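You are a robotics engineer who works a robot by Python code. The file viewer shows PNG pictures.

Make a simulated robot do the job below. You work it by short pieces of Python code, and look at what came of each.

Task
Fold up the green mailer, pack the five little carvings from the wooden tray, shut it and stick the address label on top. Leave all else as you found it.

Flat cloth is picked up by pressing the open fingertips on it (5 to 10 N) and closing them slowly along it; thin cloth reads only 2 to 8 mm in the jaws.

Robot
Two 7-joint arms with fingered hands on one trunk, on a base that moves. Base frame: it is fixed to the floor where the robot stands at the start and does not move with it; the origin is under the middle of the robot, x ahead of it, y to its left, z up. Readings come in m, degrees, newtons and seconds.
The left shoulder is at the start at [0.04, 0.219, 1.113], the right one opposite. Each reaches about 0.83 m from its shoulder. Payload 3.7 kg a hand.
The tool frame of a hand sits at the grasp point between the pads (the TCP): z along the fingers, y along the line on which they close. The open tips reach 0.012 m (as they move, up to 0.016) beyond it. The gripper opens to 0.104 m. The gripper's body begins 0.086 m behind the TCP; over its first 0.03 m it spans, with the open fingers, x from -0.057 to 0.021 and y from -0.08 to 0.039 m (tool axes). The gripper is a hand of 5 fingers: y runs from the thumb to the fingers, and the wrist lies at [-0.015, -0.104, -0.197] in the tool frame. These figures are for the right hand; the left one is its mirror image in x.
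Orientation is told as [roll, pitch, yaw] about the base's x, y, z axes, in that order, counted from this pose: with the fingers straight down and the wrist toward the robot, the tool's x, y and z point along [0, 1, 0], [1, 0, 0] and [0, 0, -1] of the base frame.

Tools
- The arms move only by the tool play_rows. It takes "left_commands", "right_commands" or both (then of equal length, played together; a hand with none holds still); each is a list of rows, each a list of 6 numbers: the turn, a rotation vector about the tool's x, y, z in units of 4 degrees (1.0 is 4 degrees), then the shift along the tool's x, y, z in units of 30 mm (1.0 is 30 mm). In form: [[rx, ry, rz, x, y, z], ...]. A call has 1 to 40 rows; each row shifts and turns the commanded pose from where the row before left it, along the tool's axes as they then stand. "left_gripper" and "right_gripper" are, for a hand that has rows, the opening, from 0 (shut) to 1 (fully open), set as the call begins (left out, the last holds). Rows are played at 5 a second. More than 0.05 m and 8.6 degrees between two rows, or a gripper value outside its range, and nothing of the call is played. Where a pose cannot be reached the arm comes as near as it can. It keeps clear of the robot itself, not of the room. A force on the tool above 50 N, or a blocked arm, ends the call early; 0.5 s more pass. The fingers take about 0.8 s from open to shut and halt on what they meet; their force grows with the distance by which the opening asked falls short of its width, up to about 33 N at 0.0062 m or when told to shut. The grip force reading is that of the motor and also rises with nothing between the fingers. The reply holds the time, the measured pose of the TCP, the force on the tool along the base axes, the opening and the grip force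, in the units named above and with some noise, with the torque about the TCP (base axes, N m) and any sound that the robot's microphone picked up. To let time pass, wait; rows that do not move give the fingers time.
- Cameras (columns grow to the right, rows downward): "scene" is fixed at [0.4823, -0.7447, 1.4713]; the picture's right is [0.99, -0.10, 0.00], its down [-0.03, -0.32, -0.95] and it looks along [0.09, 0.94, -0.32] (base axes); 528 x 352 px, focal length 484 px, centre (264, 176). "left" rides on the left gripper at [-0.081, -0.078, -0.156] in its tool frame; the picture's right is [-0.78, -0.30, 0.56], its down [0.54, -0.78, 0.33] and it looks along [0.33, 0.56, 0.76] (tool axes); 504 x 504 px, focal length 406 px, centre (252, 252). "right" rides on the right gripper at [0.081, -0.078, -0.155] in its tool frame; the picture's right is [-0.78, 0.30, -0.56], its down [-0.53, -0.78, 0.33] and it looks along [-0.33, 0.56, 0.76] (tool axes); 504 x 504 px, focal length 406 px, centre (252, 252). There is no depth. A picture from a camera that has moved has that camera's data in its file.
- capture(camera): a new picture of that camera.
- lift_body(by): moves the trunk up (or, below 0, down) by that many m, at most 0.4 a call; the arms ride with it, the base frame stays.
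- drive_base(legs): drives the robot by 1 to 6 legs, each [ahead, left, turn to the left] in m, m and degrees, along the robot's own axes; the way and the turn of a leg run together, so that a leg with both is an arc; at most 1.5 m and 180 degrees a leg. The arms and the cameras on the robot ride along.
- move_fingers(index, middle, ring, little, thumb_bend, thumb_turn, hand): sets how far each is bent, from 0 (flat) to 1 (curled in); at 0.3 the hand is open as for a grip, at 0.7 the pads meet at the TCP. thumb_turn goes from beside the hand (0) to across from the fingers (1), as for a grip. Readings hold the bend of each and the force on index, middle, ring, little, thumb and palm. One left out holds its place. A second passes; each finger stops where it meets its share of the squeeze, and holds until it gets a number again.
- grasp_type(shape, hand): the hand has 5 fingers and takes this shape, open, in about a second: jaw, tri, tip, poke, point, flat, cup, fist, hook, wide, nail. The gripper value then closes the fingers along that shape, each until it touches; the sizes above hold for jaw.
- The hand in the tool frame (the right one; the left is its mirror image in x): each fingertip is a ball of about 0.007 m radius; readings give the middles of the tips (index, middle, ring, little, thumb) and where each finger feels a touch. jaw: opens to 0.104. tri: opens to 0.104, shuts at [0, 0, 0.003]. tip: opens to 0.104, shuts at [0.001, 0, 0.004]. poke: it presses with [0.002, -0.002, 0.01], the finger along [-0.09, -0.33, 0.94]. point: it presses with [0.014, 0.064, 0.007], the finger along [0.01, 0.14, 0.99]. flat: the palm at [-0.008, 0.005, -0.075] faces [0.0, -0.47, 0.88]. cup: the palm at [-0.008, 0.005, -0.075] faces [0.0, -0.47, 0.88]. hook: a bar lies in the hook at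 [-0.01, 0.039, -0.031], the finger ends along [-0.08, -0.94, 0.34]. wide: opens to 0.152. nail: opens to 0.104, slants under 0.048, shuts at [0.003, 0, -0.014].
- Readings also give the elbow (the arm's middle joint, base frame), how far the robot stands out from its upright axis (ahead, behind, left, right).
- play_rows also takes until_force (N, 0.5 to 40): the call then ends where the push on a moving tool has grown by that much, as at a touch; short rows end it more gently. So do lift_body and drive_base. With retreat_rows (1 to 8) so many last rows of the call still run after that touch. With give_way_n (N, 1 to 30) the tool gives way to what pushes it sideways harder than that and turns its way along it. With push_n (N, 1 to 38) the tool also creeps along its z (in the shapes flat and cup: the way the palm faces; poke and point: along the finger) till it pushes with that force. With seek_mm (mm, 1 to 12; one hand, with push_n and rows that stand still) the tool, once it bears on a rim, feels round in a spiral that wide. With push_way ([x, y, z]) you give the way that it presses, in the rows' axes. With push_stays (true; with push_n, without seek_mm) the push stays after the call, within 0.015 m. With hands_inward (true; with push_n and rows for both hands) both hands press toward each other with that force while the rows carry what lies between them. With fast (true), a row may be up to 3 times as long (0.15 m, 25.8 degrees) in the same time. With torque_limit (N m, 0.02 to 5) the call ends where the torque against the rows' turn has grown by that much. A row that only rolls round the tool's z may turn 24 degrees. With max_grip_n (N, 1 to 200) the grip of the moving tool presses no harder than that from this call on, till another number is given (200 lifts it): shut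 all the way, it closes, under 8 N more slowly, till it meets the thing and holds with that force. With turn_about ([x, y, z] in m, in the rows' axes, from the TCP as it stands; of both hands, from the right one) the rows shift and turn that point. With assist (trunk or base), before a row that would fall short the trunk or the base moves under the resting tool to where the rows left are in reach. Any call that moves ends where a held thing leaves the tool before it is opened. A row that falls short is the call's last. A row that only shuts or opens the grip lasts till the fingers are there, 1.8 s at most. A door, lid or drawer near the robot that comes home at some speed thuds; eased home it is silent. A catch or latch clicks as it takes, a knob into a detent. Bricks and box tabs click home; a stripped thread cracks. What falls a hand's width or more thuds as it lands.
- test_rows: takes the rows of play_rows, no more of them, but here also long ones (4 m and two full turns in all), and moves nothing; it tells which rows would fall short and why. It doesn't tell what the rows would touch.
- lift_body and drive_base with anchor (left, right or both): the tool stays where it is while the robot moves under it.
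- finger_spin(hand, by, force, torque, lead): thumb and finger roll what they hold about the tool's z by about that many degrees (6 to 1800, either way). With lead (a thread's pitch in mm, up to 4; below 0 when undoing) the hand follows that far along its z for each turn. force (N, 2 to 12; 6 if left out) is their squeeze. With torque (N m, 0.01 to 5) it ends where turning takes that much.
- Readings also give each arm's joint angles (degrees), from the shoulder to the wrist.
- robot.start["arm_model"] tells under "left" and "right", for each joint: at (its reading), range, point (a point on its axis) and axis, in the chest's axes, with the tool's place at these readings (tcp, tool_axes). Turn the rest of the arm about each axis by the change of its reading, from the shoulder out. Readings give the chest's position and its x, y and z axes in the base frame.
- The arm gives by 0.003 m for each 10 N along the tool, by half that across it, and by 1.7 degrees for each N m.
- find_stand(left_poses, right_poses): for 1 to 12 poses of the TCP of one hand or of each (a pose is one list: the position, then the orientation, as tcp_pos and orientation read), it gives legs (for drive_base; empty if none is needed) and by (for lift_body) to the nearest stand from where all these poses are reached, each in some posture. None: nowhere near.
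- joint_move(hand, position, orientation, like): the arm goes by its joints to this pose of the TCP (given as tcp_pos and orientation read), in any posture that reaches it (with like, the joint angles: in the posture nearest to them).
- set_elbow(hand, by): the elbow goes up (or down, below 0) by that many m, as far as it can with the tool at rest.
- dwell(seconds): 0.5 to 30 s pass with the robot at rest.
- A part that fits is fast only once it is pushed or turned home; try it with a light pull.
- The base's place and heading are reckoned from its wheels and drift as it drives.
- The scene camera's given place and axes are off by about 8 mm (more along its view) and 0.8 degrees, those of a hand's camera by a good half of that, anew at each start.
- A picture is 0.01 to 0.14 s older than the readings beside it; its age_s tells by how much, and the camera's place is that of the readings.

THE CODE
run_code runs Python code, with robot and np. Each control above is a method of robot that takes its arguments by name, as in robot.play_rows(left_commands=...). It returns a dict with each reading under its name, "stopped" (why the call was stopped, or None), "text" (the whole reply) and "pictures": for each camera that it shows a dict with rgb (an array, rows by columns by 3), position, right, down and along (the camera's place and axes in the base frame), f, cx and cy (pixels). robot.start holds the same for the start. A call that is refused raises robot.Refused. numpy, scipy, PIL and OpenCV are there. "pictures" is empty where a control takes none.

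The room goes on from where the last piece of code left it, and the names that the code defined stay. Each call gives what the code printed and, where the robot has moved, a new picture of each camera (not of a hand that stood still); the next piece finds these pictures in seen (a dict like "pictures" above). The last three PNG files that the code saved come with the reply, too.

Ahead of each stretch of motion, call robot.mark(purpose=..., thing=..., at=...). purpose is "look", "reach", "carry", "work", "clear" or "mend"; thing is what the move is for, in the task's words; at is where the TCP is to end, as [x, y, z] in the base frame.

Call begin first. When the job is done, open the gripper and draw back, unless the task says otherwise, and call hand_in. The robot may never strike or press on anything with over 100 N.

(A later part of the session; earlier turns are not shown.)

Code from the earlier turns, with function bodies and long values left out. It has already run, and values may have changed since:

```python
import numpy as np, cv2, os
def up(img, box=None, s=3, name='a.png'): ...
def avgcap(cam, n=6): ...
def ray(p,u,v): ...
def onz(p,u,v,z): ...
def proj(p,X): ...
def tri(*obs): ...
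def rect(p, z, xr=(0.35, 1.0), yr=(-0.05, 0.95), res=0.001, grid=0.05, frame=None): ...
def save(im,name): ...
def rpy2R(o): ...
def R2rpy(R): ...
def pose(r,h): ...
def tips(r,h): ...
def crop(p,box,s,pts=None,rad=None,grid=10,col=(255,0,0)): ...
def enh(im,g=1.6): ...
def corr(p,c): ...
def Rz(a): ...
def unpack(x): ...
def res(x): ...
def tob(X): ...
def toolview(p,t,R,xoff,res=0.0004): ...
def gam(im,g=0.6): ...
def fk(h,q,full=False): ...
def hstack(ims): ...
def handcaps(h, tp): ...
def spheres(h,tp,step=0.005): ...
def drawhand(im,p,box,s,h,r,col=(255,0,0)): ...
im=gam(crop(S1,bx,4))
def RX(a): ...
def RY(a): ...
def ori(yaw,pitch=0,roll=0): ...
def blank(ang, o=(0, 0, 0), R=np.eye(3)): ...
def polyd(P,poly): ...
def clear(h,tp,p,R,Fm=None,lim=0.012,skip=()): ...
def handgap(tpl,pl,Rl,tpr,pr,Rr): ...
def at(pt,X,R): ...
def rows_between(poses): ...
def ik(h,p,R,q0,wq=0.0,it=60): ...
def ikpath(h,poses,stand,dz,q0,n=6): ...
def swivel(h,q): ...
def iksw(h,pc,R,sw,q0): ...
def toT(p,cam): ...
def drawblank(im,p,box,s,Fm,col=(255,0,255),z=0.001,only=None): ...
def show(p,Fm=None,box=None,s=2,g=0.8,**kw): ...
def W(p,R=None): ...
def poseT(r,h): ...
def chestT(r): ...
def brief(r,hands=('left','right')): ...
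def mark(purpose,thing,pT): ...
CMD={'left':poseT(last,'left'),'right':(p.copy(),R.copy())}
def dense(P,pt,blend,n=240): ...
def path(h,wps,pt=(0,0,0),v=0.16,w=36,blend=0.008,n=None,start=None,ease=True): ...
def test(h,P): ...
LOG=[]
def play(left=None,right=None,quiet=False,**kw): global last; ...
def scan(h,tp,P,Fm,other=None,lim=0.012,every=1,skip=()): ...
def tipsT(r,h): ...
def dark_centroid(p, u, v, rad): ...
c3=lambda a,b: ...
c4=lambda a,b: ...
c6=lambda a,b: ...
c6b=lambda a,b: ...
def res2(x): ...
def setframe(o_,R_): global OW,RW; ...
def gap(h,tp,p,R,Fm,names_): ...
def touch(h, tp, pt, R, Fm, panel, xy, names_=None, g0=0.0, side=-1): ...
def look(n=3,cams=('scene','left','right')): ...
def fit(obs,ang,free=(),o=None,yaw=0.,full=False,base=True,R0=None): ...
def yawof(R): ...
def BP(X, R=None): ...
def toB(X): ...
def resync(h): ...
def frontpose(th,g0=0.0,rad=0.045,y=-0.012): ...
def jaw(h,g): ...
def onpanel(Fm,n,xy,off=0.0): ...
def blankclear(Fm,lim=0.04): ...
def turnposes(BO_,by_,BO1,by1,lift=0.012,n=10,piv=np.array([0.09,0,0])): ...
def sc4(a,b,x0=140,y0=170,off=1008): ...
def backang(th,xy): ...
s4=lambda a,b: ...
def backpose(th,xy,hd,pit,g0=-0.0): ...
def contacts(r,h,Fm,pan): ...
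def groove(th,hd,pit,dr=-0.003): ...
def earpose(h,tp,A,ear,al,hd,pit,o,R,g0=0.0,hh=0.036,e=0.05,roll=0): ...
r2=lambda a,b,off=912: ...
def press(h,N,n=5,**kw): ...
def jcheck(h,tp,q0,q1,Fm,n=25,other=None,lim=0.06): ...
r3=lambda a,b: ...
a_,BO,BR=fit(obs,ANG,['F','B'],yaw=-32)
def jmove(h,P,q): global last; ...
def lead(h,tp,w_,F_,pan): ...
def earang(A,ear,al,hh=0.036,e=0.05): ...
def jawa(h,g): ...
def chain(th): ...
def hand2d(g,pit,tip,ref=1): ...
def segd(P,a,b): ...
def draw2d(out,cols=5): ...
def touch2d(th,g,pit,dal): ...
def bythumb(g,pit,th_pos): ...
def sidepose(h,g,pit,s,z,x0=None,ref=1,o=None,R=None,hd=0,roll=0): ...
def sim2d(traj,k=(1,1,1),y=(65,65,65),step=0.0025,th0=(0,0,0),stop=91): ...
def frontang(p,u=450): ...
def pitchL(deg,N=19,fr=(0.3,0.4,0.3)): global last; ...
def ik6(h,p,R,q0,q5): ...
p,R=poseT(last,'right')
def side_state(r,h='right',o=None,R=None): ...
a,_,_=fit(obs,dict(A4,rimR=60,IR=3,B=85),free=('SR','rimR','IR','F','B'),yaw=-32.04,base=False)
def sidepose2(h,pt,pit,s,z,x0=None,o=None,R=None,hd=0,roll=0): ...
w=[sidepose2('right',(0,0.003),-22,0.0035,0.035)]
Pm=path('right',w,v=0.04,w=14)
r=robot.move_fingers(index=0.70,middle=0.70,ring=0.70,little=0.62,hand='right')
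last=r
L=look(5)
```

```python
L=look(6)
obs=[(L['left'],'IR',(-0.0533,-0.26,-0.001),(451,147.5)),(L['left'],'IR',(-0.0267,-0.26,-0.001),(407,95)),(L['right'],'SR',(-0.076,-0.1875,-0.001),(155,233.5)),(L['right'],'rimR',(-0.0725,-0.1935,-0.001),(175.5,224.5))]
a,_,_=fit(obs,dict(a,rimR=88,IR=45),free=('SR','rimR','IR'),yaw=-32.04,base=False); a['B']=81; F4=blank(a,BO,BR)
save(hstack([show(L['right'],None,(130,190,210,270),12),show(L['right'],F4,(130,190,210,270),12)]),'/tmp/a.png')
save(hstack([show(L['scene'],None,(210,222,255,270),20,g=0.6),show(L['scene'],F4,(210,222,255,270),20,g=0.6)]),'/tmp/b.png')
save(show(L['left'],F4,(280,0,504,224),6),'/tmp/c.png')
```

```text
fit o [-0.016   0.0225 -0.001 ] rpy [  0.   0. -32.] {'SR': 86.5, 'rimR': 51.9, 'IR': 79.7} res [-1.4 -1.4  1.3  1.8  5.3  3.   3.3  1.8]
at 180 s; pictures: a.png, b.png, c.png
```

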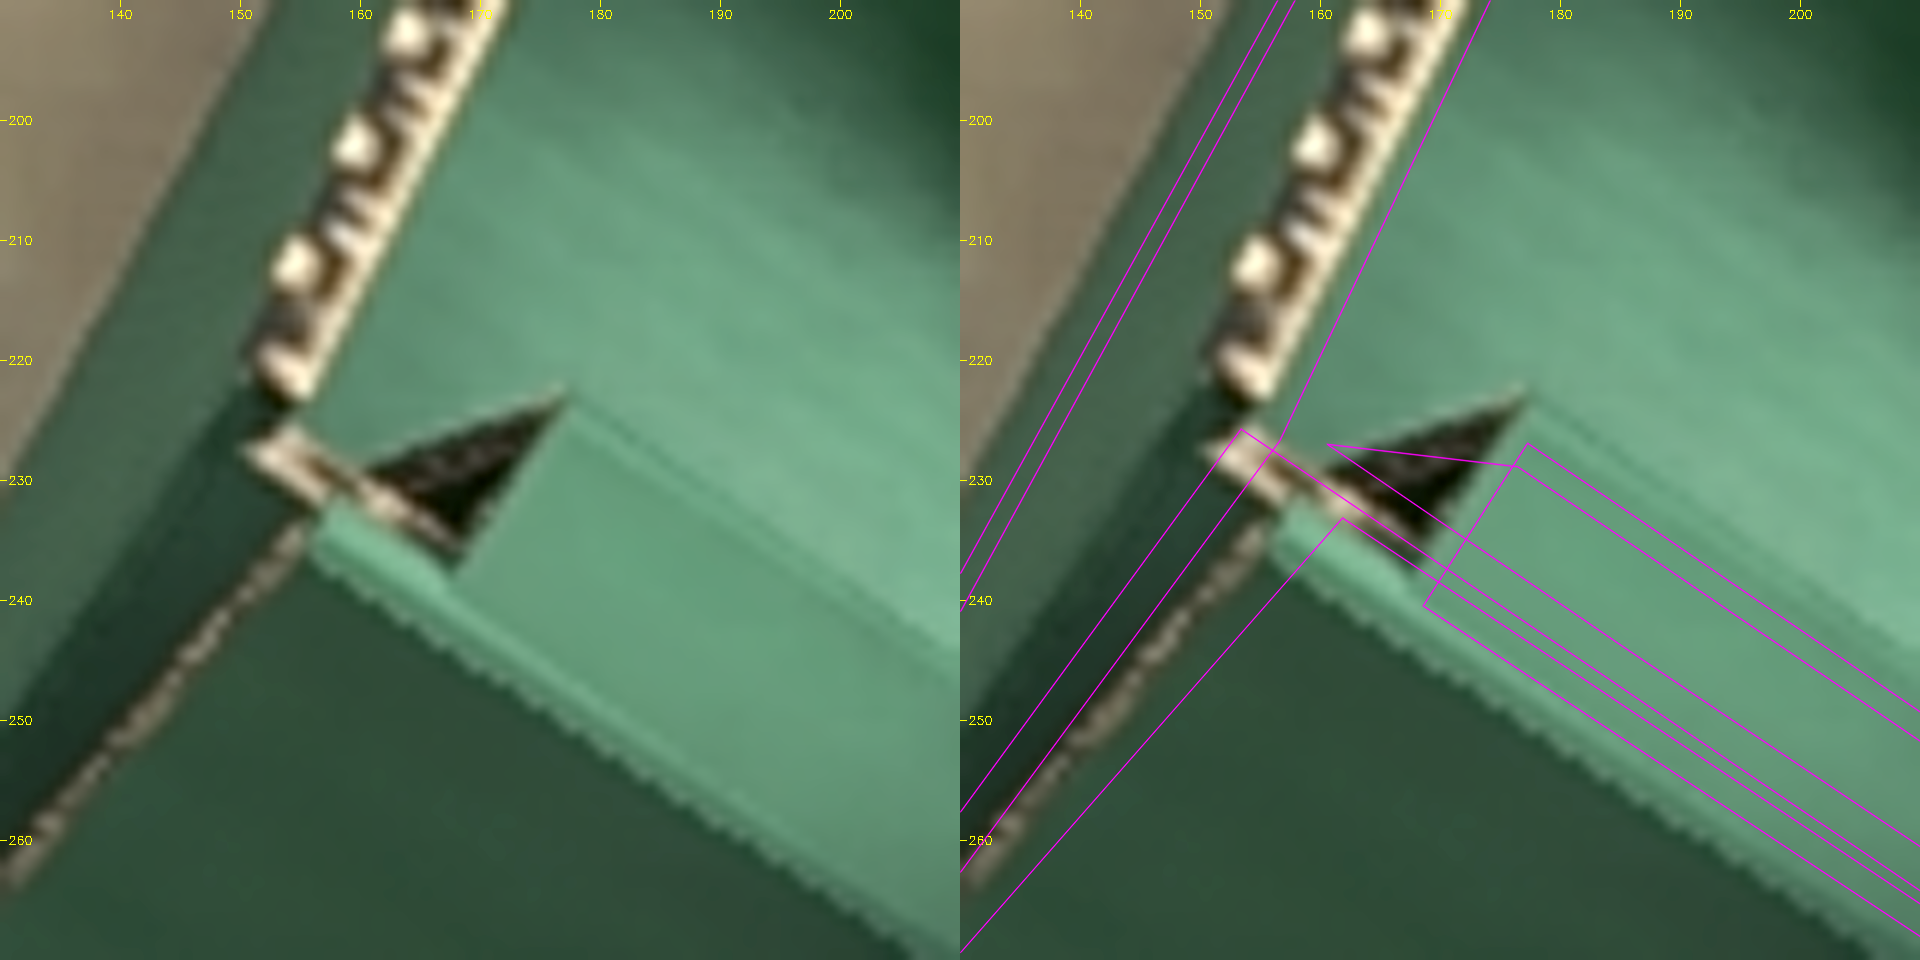

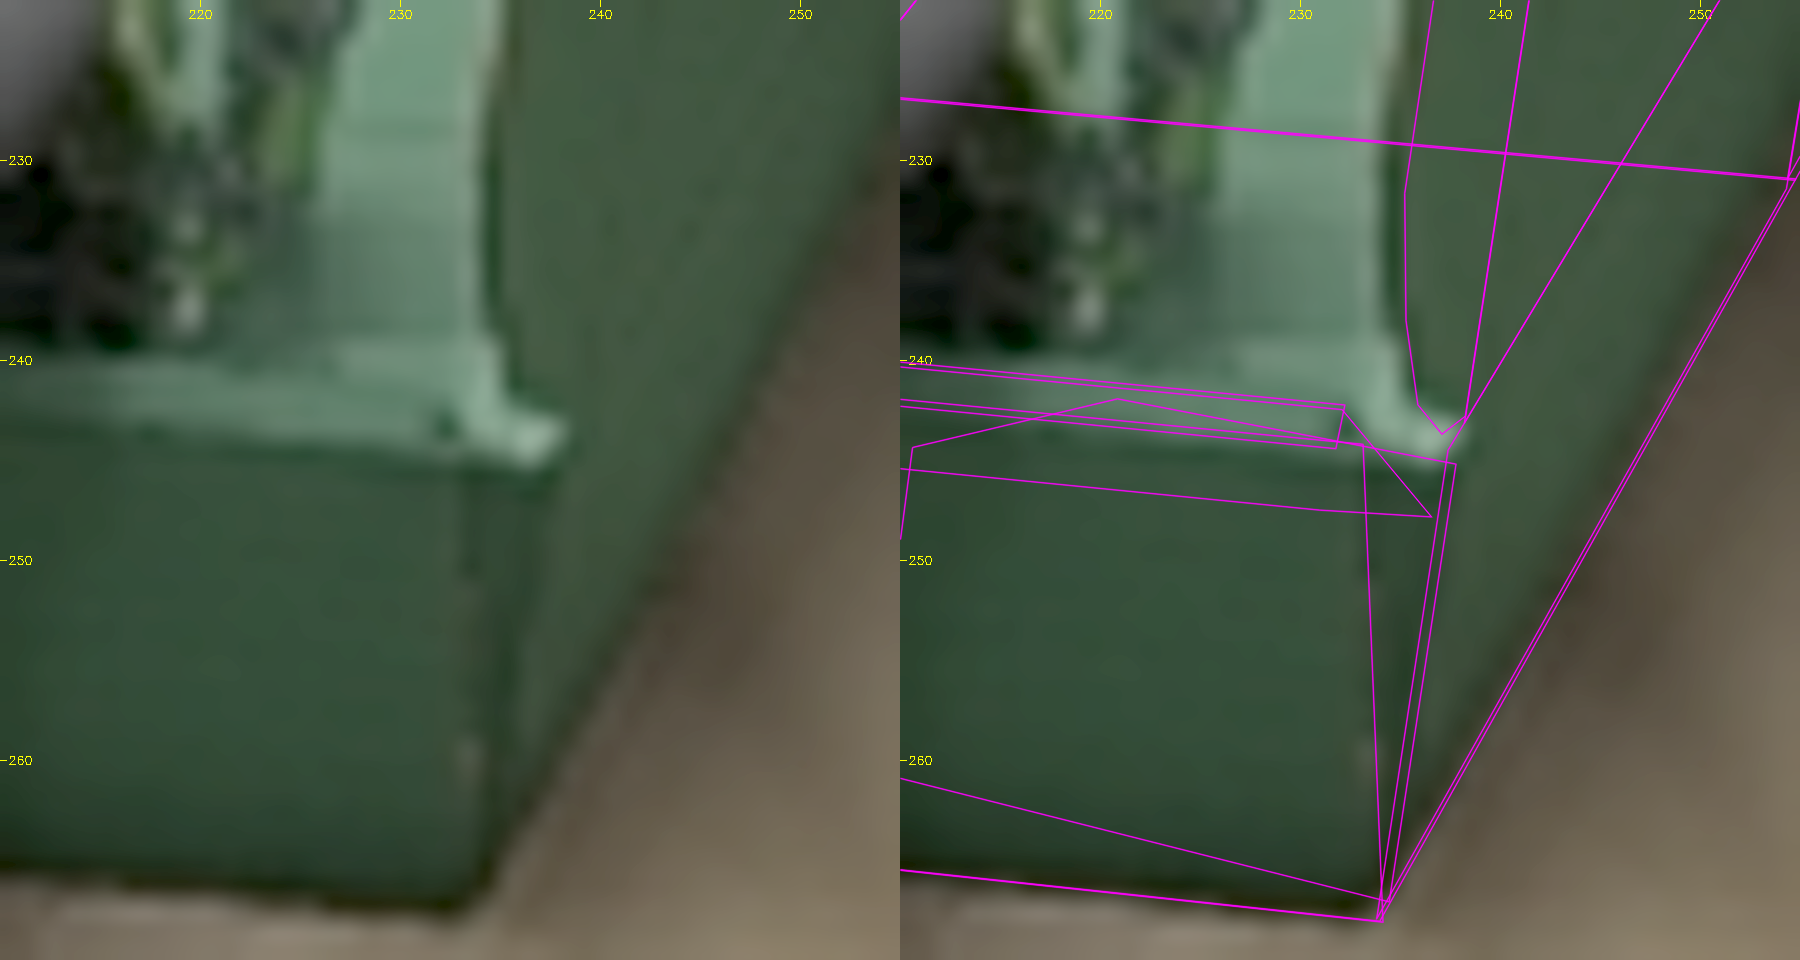

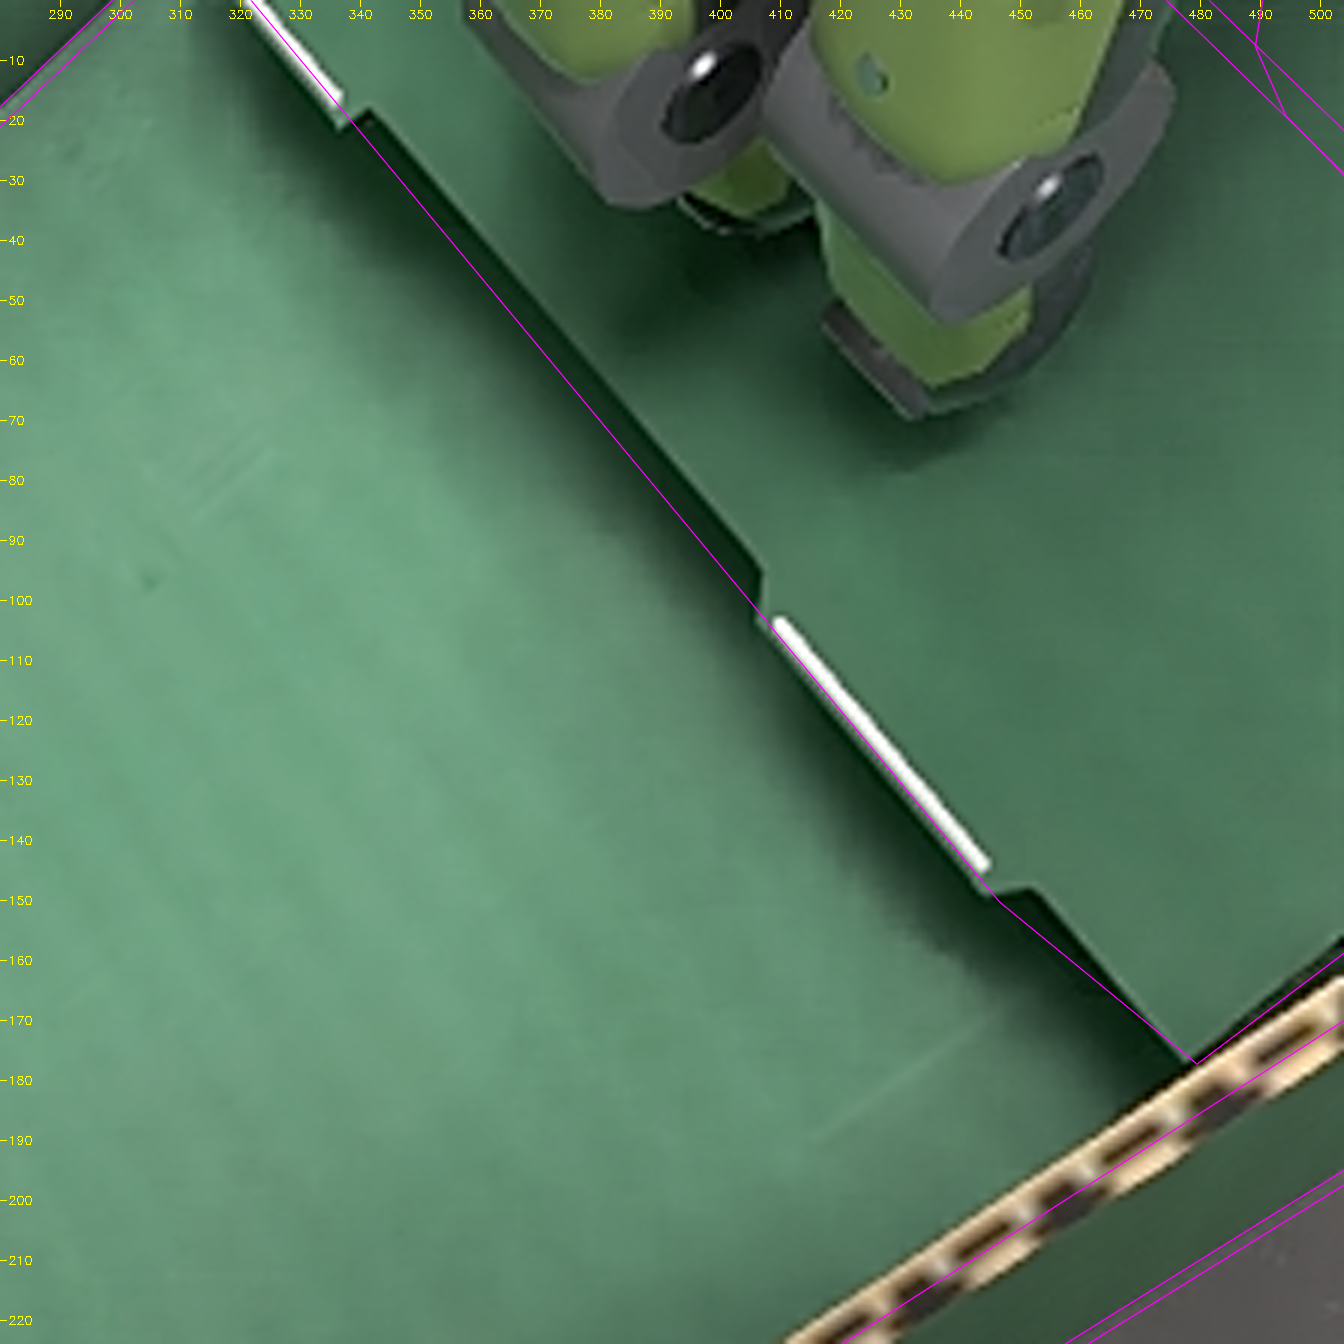

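```python
def shiftB(h,d,R=None):
    R=BR if R is None else R; return (CMD[h][0]+R@np.array(d,float),CMD[h][1])
t=shiftB('right',(0,0.0055,-0.002)); Pm=path('right',[t],n=3)+[t]*4
r=play(right=Pm); side_state(r); print(np.array(r['right_fingertips']),r['right_bend'])
L=look(5)
save(hstack([show(L['left'],None,None,2)[:,:1000],show(L['right'],None,None,2)[:,:990]]),'/tmp/b.png')
```

```text
t 181.6 stopped: None
  right T [-0.0911 -0.0595  0.0423] [ -0.7 -22.3  58.5] F [-0.8 -2.2 12.8] w 0.0334 gf 11.4 ff [5.0, 2.9, 3.1, 1.9, 10.1, 0.0] q [96, 14, -133, 95, 156, 19, -52] elb [-0.24 -0.42  0.38]
  > left_mean force: [1.32, -0.25, 18.05]
  > left_touch: [-, [0.0089, 0.0615, 0.01], -, -, [-0.0057, -0.0116, -0.0011]]
  > right_mean force: [-1.02, -0.87, 12.89]
  > right_touch: [[0.0055, 0.0251, 0.0068], [-0.011, 0.0253, 0.0074], [-0.0278, 0.0229, 0.0029], [-0.0429, 0.0168, -0.01], [0.0, -0.0142, 0.0035]]
  > right joints allow a turn about the tool's z of: [10.0, -170.0]
  off plan right [ 1.4 -1.1  6.6] 0.8
   tips s,z [[37, 48], [37, 49], [33, 51], [23, 62], [-9, 33]] F blank [ 0.5 -2.3 12.8] 
[[ 0.0061  0.0292  0.0053]
 [-0.011   0.0297  0.0052]
 [-0.0283  0.0265  0.0017]
 [-0.0421  0.0212 -0.0123]
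 [-0.0003 -0.0188  0.0025]] [0.53, 0.52, 0.55, 0.61, 0.6, 1.0]
at 182 s; pictures: scene, b.png
```

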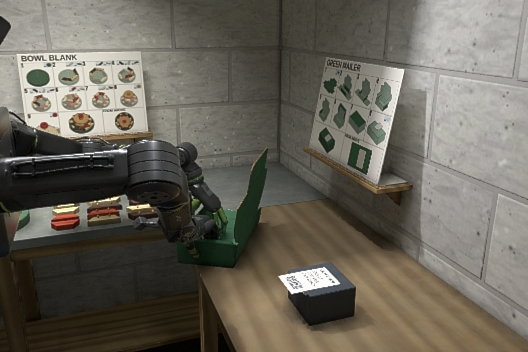

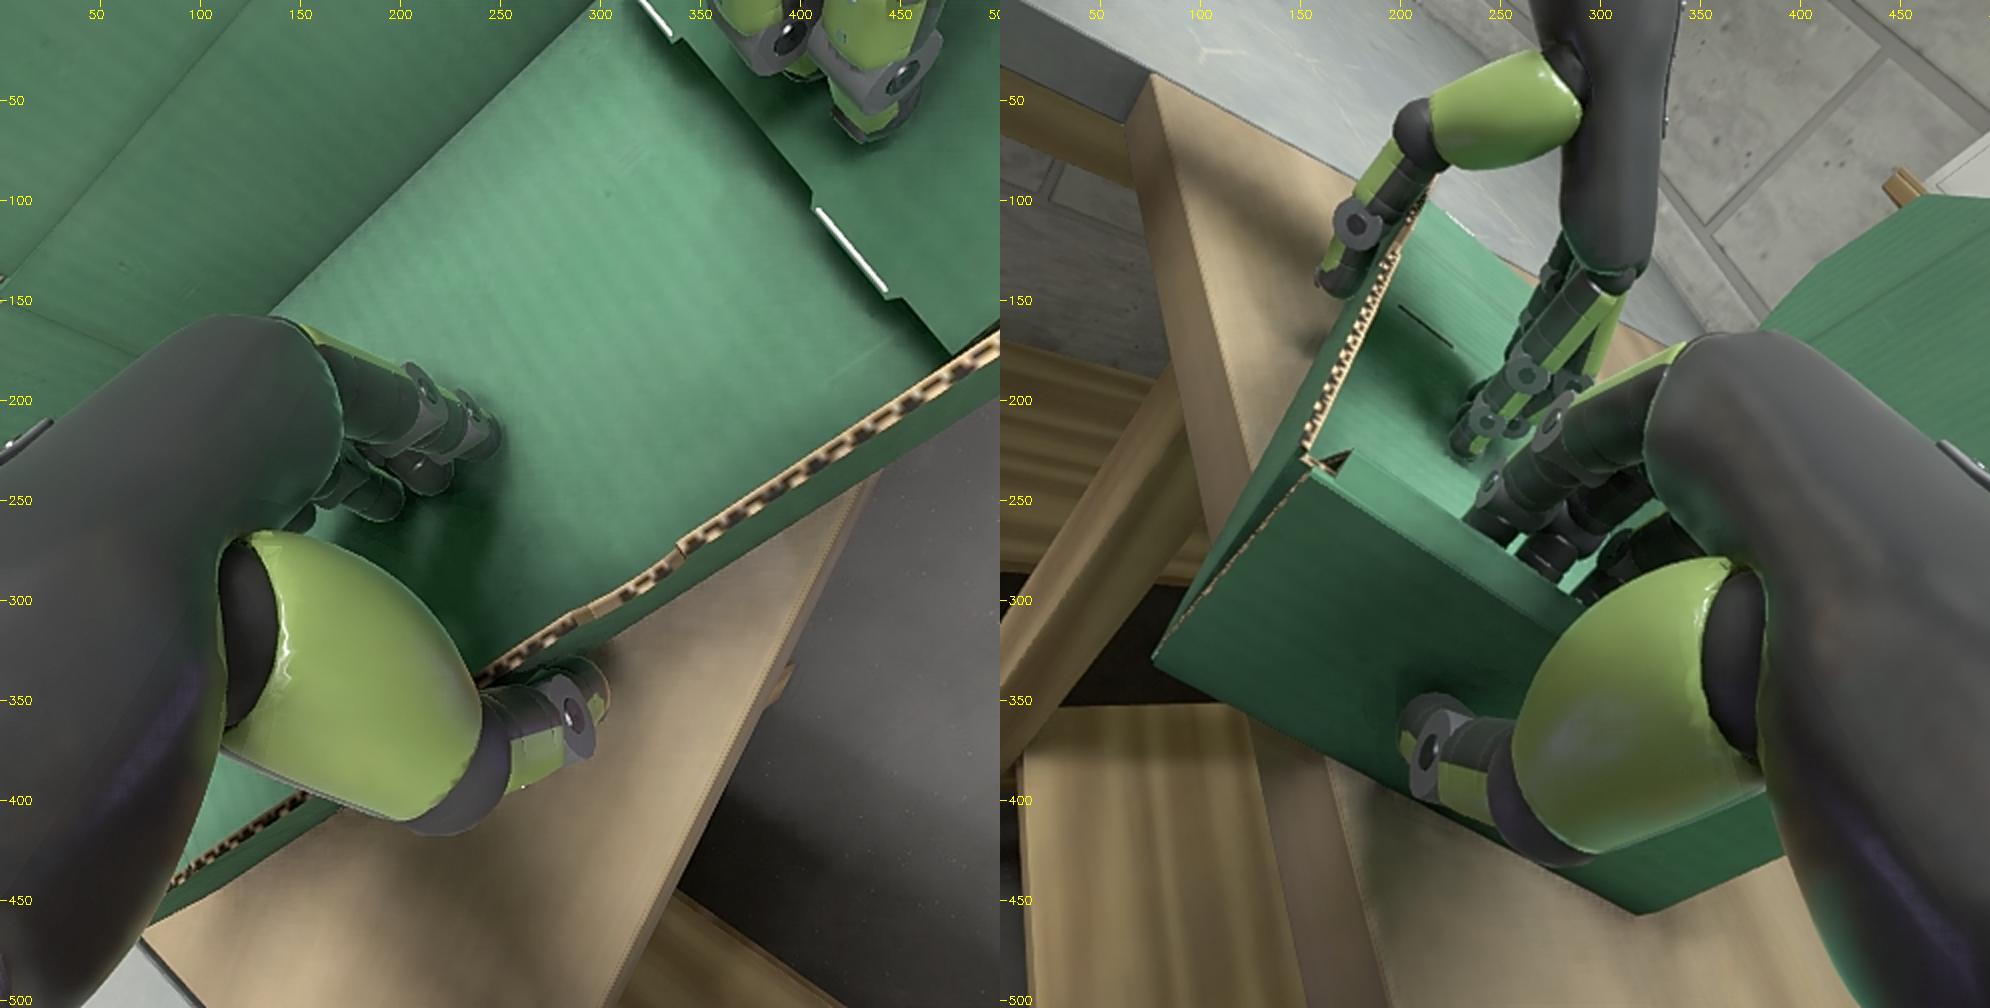

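```python
t=shiftB('right',(0,0.0,-0.008)); Pm=path('right',[t],n=4)+[t]*3
r=play(right=Pm); side_state(r); print(np.array(r['right_fingertips']),r['right_bend'])
L=look(5)
save(hstack([show(L['scene'],None,(200,140,280,280),7),show(L['right'],None,(110,170,250,310),7)]),'/tmp/a.png')
save(hstack([show(L['left'],None,None,2)[:,:1000],show(L['right'],None,None,2)[:,:990]]),'/tmp/b.png')
```

```text
t 183.1 stopped: None
  right T [-0.0914 -0.0582  0.0404] [ -1.2 -22.8  58.7] F [-2.8 -2.7 25. ] w 0.0333 gf 16.2 ff [6.2, 3.4, 3.8, 5.3, 13.4, 0.0] q [96, 14, -132, 95, 155, 19, -52] elb [-0.23 -0.42  0.37]
  > left_mean force: [1.97, 0.27, 17.71]
  > left_touch: [-, [0.008, 0.0622, 0.0095], -, -, [-0.0058, -0.0118, -0.0012]]
  > right_mean force: [-1.87, -4.03, 23.55]
  > right_touch: [[0.0063, 0.0232, 0.0064], [-0.0117, 0.0246, 0.0071], [-0.0278, 0.0225, 0.0031], [-0.0423, 0.0163, -0.0115], [-0.0003, -0.0137, 0.0046]]
  > right joints allow a turn about the tool's z of: [10.0, -170.0]
  off plan right [ 1.1  0.2 12.7] 1.4
   tips s,z [[37, 49], [37, 47], [34, 50], [24, 60], [-8, 31]] F blank [-1.  -3.8 25. ] 
[[ 0.0061  0.029   0.0032]
 [-0.0111  0.0289  0.0049]
 [-0.0283  0.0265  0.0017]
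 [-0.0412  0.021  -0.0119]
 [ 0.0004 -0.0192  0.0018]] [0.53, 0.53, 0.55, 0.62, 0.6, 1.0]
at 183 s; pictures: scene, a.png, b.png
```

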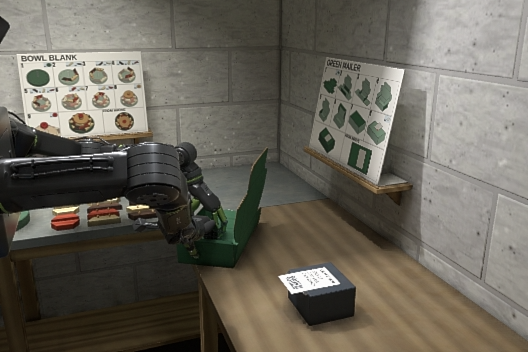

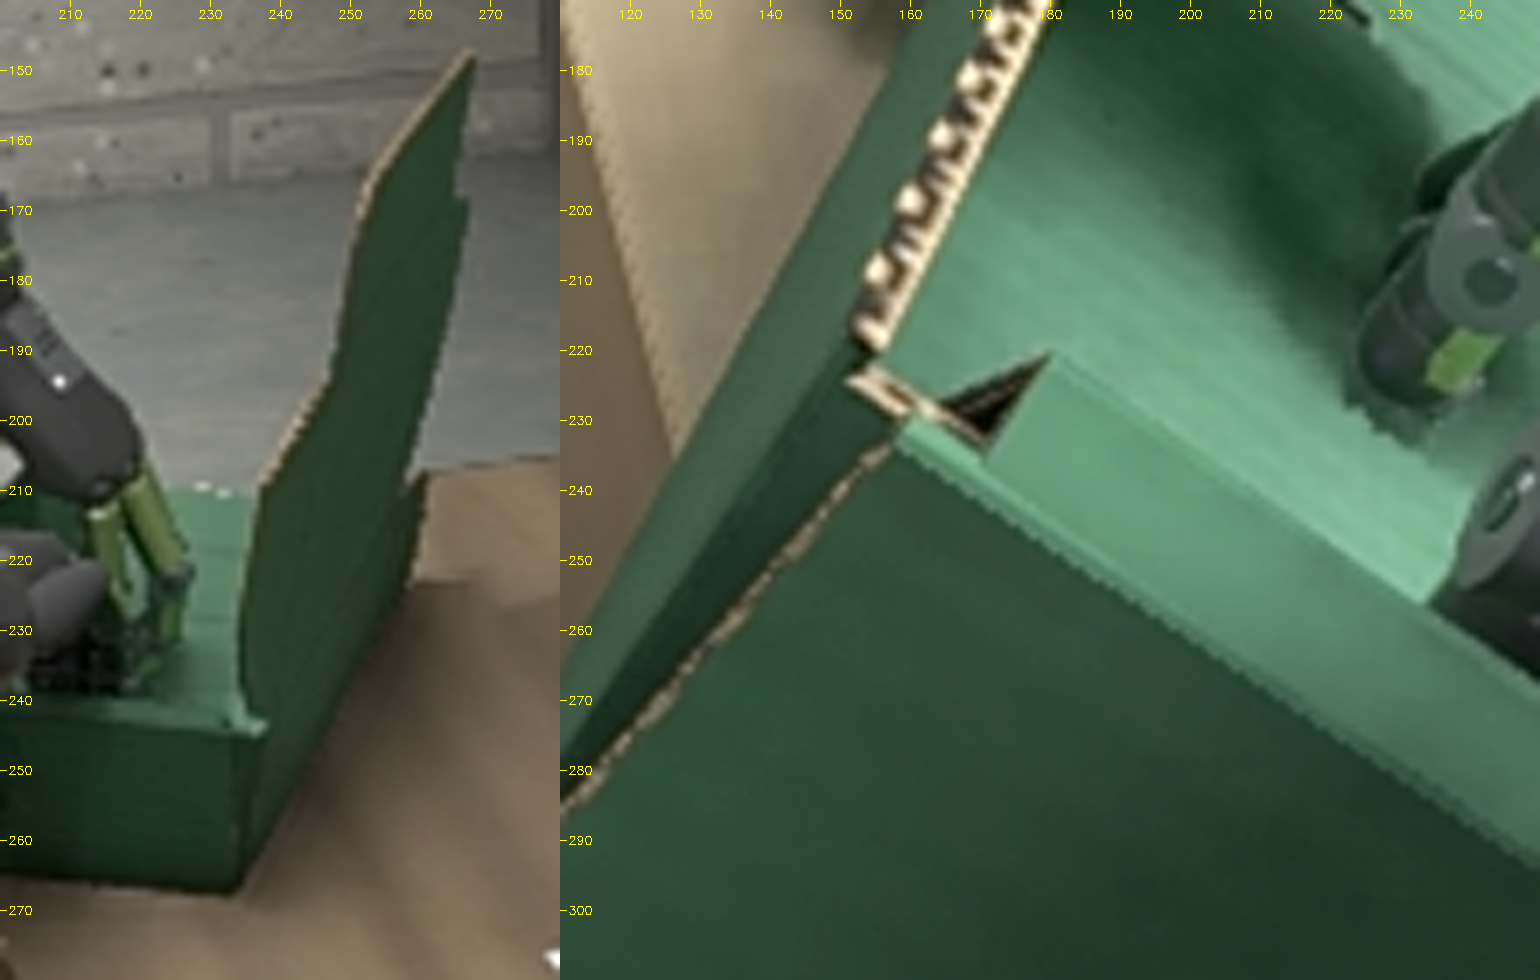

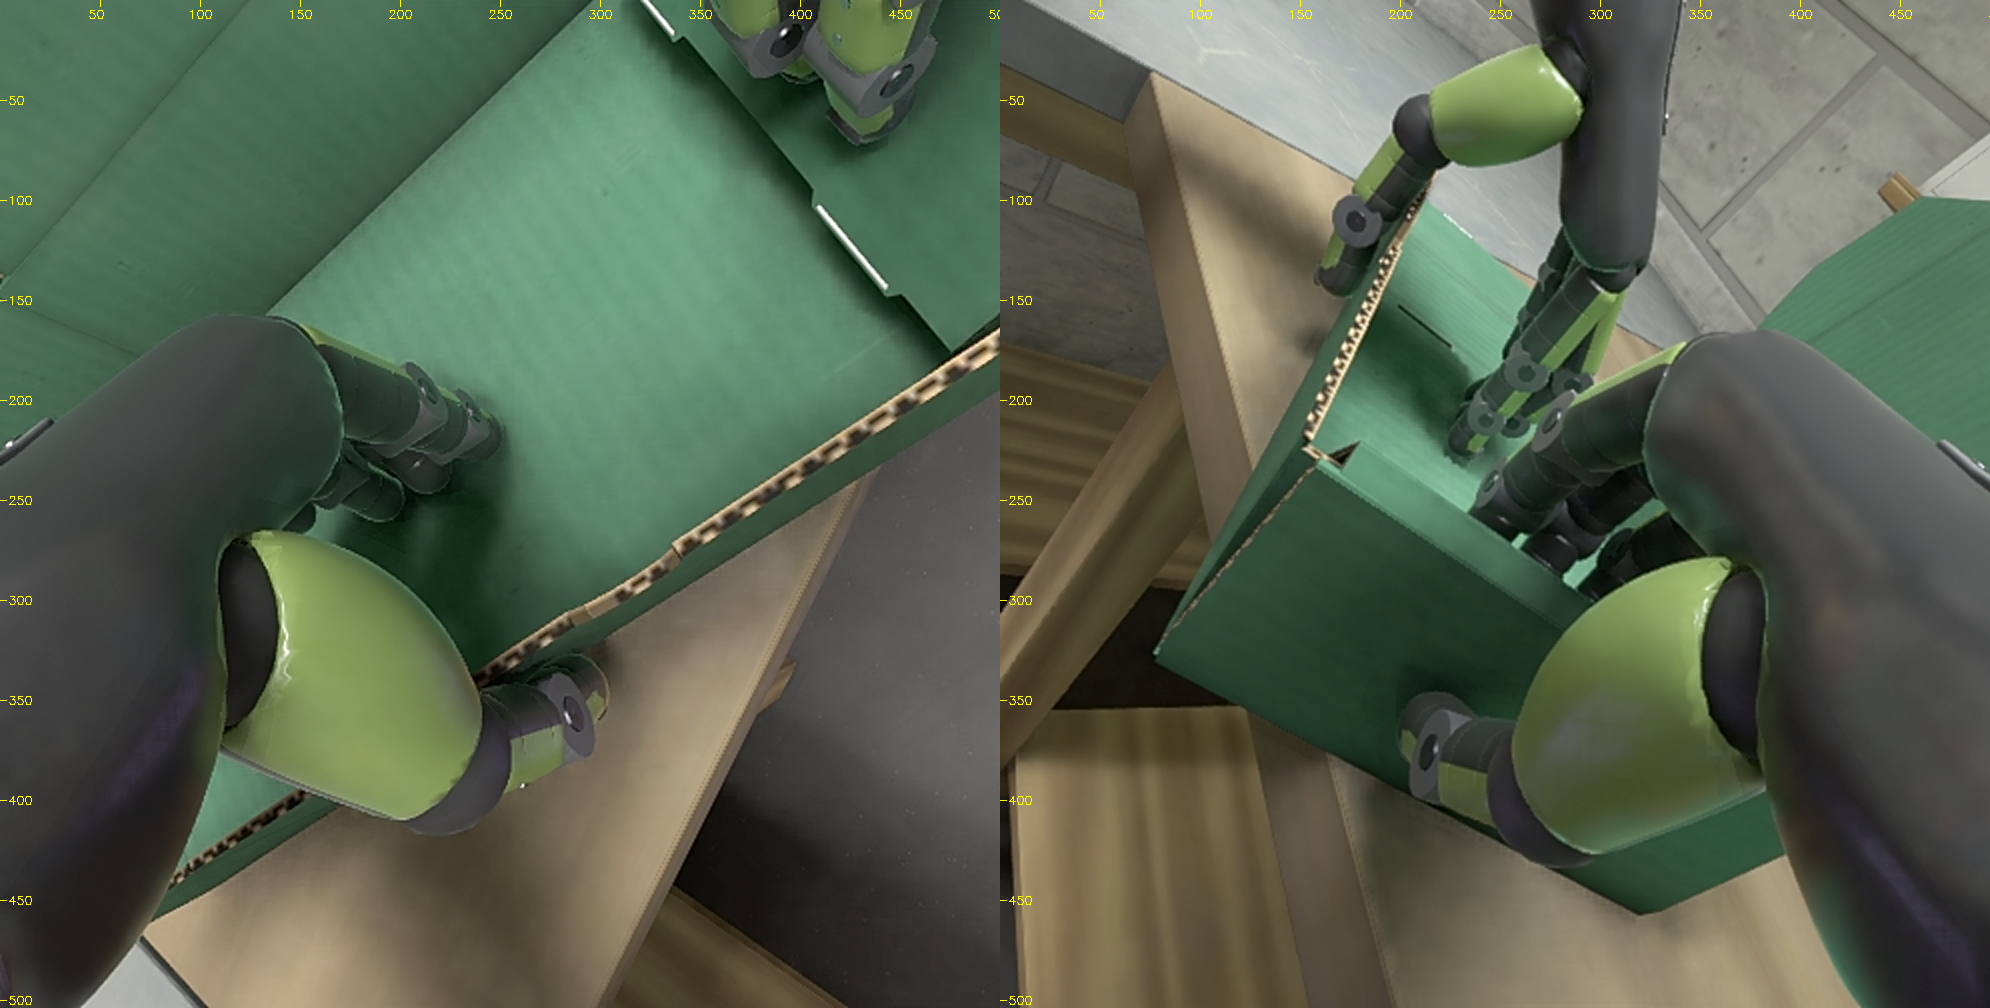

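```python
def pic_at(t,cam):
    r=min([x for x in LOG if cam in x['pictures']],key=lambda x:abs(x['time']-t)); return toT(r['pictures'][cam],cam),r['time']
for t,hp,op,rp in ((169.4,(122,256),(131.5,258),None),(171.5,(106.5,292.5),(111,294),((120.5,299),(127.5,287))),(181.6,(156,224),(158,231.5),((168,238),(177,223))),(183.1,(155,220.5),(160,229.5),((171,235.5),(179.5,220.5)))):
    p,tt=pic_at(t,'right'); a_=toB(onz(p,*hp,0.068)); b_=toB(onz(p,*op,0.0705)); print(tt,'hinge',a_.round(4),'outer top',b_.round(4),'ds',round((b_-a_)[1]*1000,1),'cam',toB(p['position']).round(3))
    if rp:
        c=[toB(onz(p,*q,0.0715)) for q in rp]; cam=toB(p['position']); el=np.arctan2(cam[2]-0.0715,c[0][1]-cam[1]); print('   rim seen width',round((c[1][1]-c[0][1])*np.sin(el)*1000,1),'elev',round(np.degrees(el)))
p,tt=pic_at(145.6,'right'); print(tt)
Fm_=(BO+[0,0,0.001],BR)
im=rect(p,0,(-0.1,0.1),(-0.27,-0.10),res=0.00015,grid=0.01,frame=Fm_); save(gam(im,0.9),'/tmp/a.png')
```

```text
Traceback (most recent call last):
  File "code109", line 4, in <module>
    p,tt=pic_at(t,'right'); a_=toB(onz(p,*hp,0.068)); b_=toB(onz(p,*op,0.0705)); print(tt,'hinge',a_.round(4),'outer top',b_.round(4),'ds',round((b_-a_)[1]*1000,1),'cam',toB(p['position']).round(3))
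         ~~~~~~^^^^^^^^^^^
  File "code109", line 2, in pic_at
    r=min([x for x in LOG if cam in x['pictures']],key=lambda x:abs(x['time']-t)); return toT(r['pictures'][cam],cam),r['time']
ValueError: min() iterable argument is empty
at 183 s; pictures: none, as the robot has not moved
```

```python
pn=L['right']; p1,R1=poseT(last,'right')
def cam_at(t):
    r=min(LOG,key=lambda x:abs(x['time']-t)); p0,R0_=poseT(r,'right'); q=dict(pn); D=R0_@R1.T
    q['position']=p0+D@(pn['position']-p1)
    for k in ('right','down','along'): q[k]=D@pn[k]
    return q,r['time']
for t,hp,op,rp in ((169.4,(122,256),(131.5,258),None),(171.5,(106.5,292.5),(111,294),((120.5,299),(127.5,287))),(175.3,(138,249),(140.5,252.5),((154,256),(160,244))),(181.6,(156,224),(158,231.5),((168,238),(177,223))),(183.1,(155,220.5),(160,229.5),((171,235.5),(179.5,220.5)))):
    p,tt=cam_at(t); a_=toB(onz(p,*hp,0.068)); b_=toB(onz(p,*op,0.0705)); print(tt,'hinge',a_.round(4),'outer top',b_.round(4),'ds',round((b_-a_)[1]*1000,1),'cam',toB(p['position']).round(3))
    if rp:
        c=[toB(onz(p,*q,0.0715)) for q in rp]; cam=toB(p['position']); el=np.arctan2(cam[2]-0.0715,c[0][1]-cam[1]); print('   rim seen width',round((c[1][1]-c[0][1])*np.sin(el)*1000,1),'elev',round(np.degrees(el)))
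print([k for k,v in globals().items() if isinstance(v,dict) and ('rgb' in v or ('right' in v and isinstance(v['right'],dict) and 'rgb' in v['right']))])
```

```text
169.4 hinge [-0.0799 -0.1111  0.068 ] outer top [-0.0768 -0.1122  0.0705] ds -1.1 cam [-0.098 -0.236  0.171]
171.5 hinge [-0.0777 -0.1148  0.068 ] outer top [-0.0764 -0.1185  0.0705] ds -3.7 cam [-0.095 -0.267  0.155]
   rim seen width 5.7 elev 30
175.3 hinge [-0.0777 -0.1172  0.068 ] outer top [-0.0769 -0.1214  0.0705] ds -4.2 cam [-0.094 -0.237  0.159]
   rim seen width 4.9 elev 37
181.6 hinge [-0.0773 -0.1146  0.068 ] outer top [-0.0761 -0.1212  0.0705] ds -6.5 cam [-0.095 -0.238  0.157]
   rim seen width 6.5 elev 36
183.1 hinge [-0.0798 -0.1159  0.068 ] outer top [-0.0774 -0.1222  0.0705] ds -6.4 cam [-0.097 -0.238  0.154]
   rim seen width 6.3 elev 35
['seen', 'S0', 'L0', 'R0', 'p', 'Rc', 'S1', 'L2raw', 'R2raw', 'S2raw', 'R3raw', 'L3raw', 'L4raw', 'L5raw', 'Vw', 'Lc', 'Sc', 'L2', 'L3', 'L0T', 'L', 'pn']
at 183 s; pictures: none, as the robot has not moved
```

```python
tgt=sidepose2('right',(-0.031,0.003),-21,-0.0078,0.045)
mid=(poseT(last,'right')[0]+[0,0,0.001],CMD['right'][1])
Pm=path('right',[mid,tgt],v=0.035,w=15,blend=0.003); print(len(Pm),test('right',Pm))
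mark('mend','right side wall of the green mailer',tgt[0])
r=play(right=Pm,right_gripper=0.46); side_state(r); print(np.array(r['right_fingertips']),r['right_shape'])
L=look(5)
save(hstack([show(L['scene'],None,(200,140,280,280),7),show(L['right'],None,(80,190,220,330),7)]),'/tmp/a.png')
save(hstack([show(L['left'],None,None,2)[:,:1000],show(L['right'],None,None,2)[:,:990]]),'/tmp/b.png')
```

```text
8 every row is in reach
t 185.0 stopped: None
  right T [-0.0872 -0.05    0.0574] [ -0.1 -21.   58.2] F [-0.9 -1.9 -0.6] w 0.0494 gf 4.9 ff [0.6, 0.0, 0.0, 0.0, 3.1, 0.0] q [100, 11, -134, 95, 160, 17, -50] elb [-0.23 -0.41  0.4 ]
  > left_touch: [-, [0.0089, 0.0605, 0.0094], -, -, [-0.0059, -0.0117, -0.0007]]
  > right_touch: [[0.0048, 0.0266, 0.0077], -, -, -, [0.0004, -0.0243, 0.0051]]
  > right joints allow a turn about the tool's z of: [10.0, -160.0]
  off plan right [-1.2 -2.  -1.5] 0.3
   tips s,z [[48, 65], [50, 65], [46, 68], [42, 80], [-10, 44]] F blank [ 0.3 -2.1 -0.6] 
[[ 0.0053  0.0307  0.0033]
 [-0.0108  0.0331  0.0041]
 [-0.028   0.03    0.0002]
 [-0.0421  0.0308 -0.0121]
 [ 0.0001 -0.0312  0.0026]] jaw
at 185 s; pictures: scene, right, a.png, b.png
```

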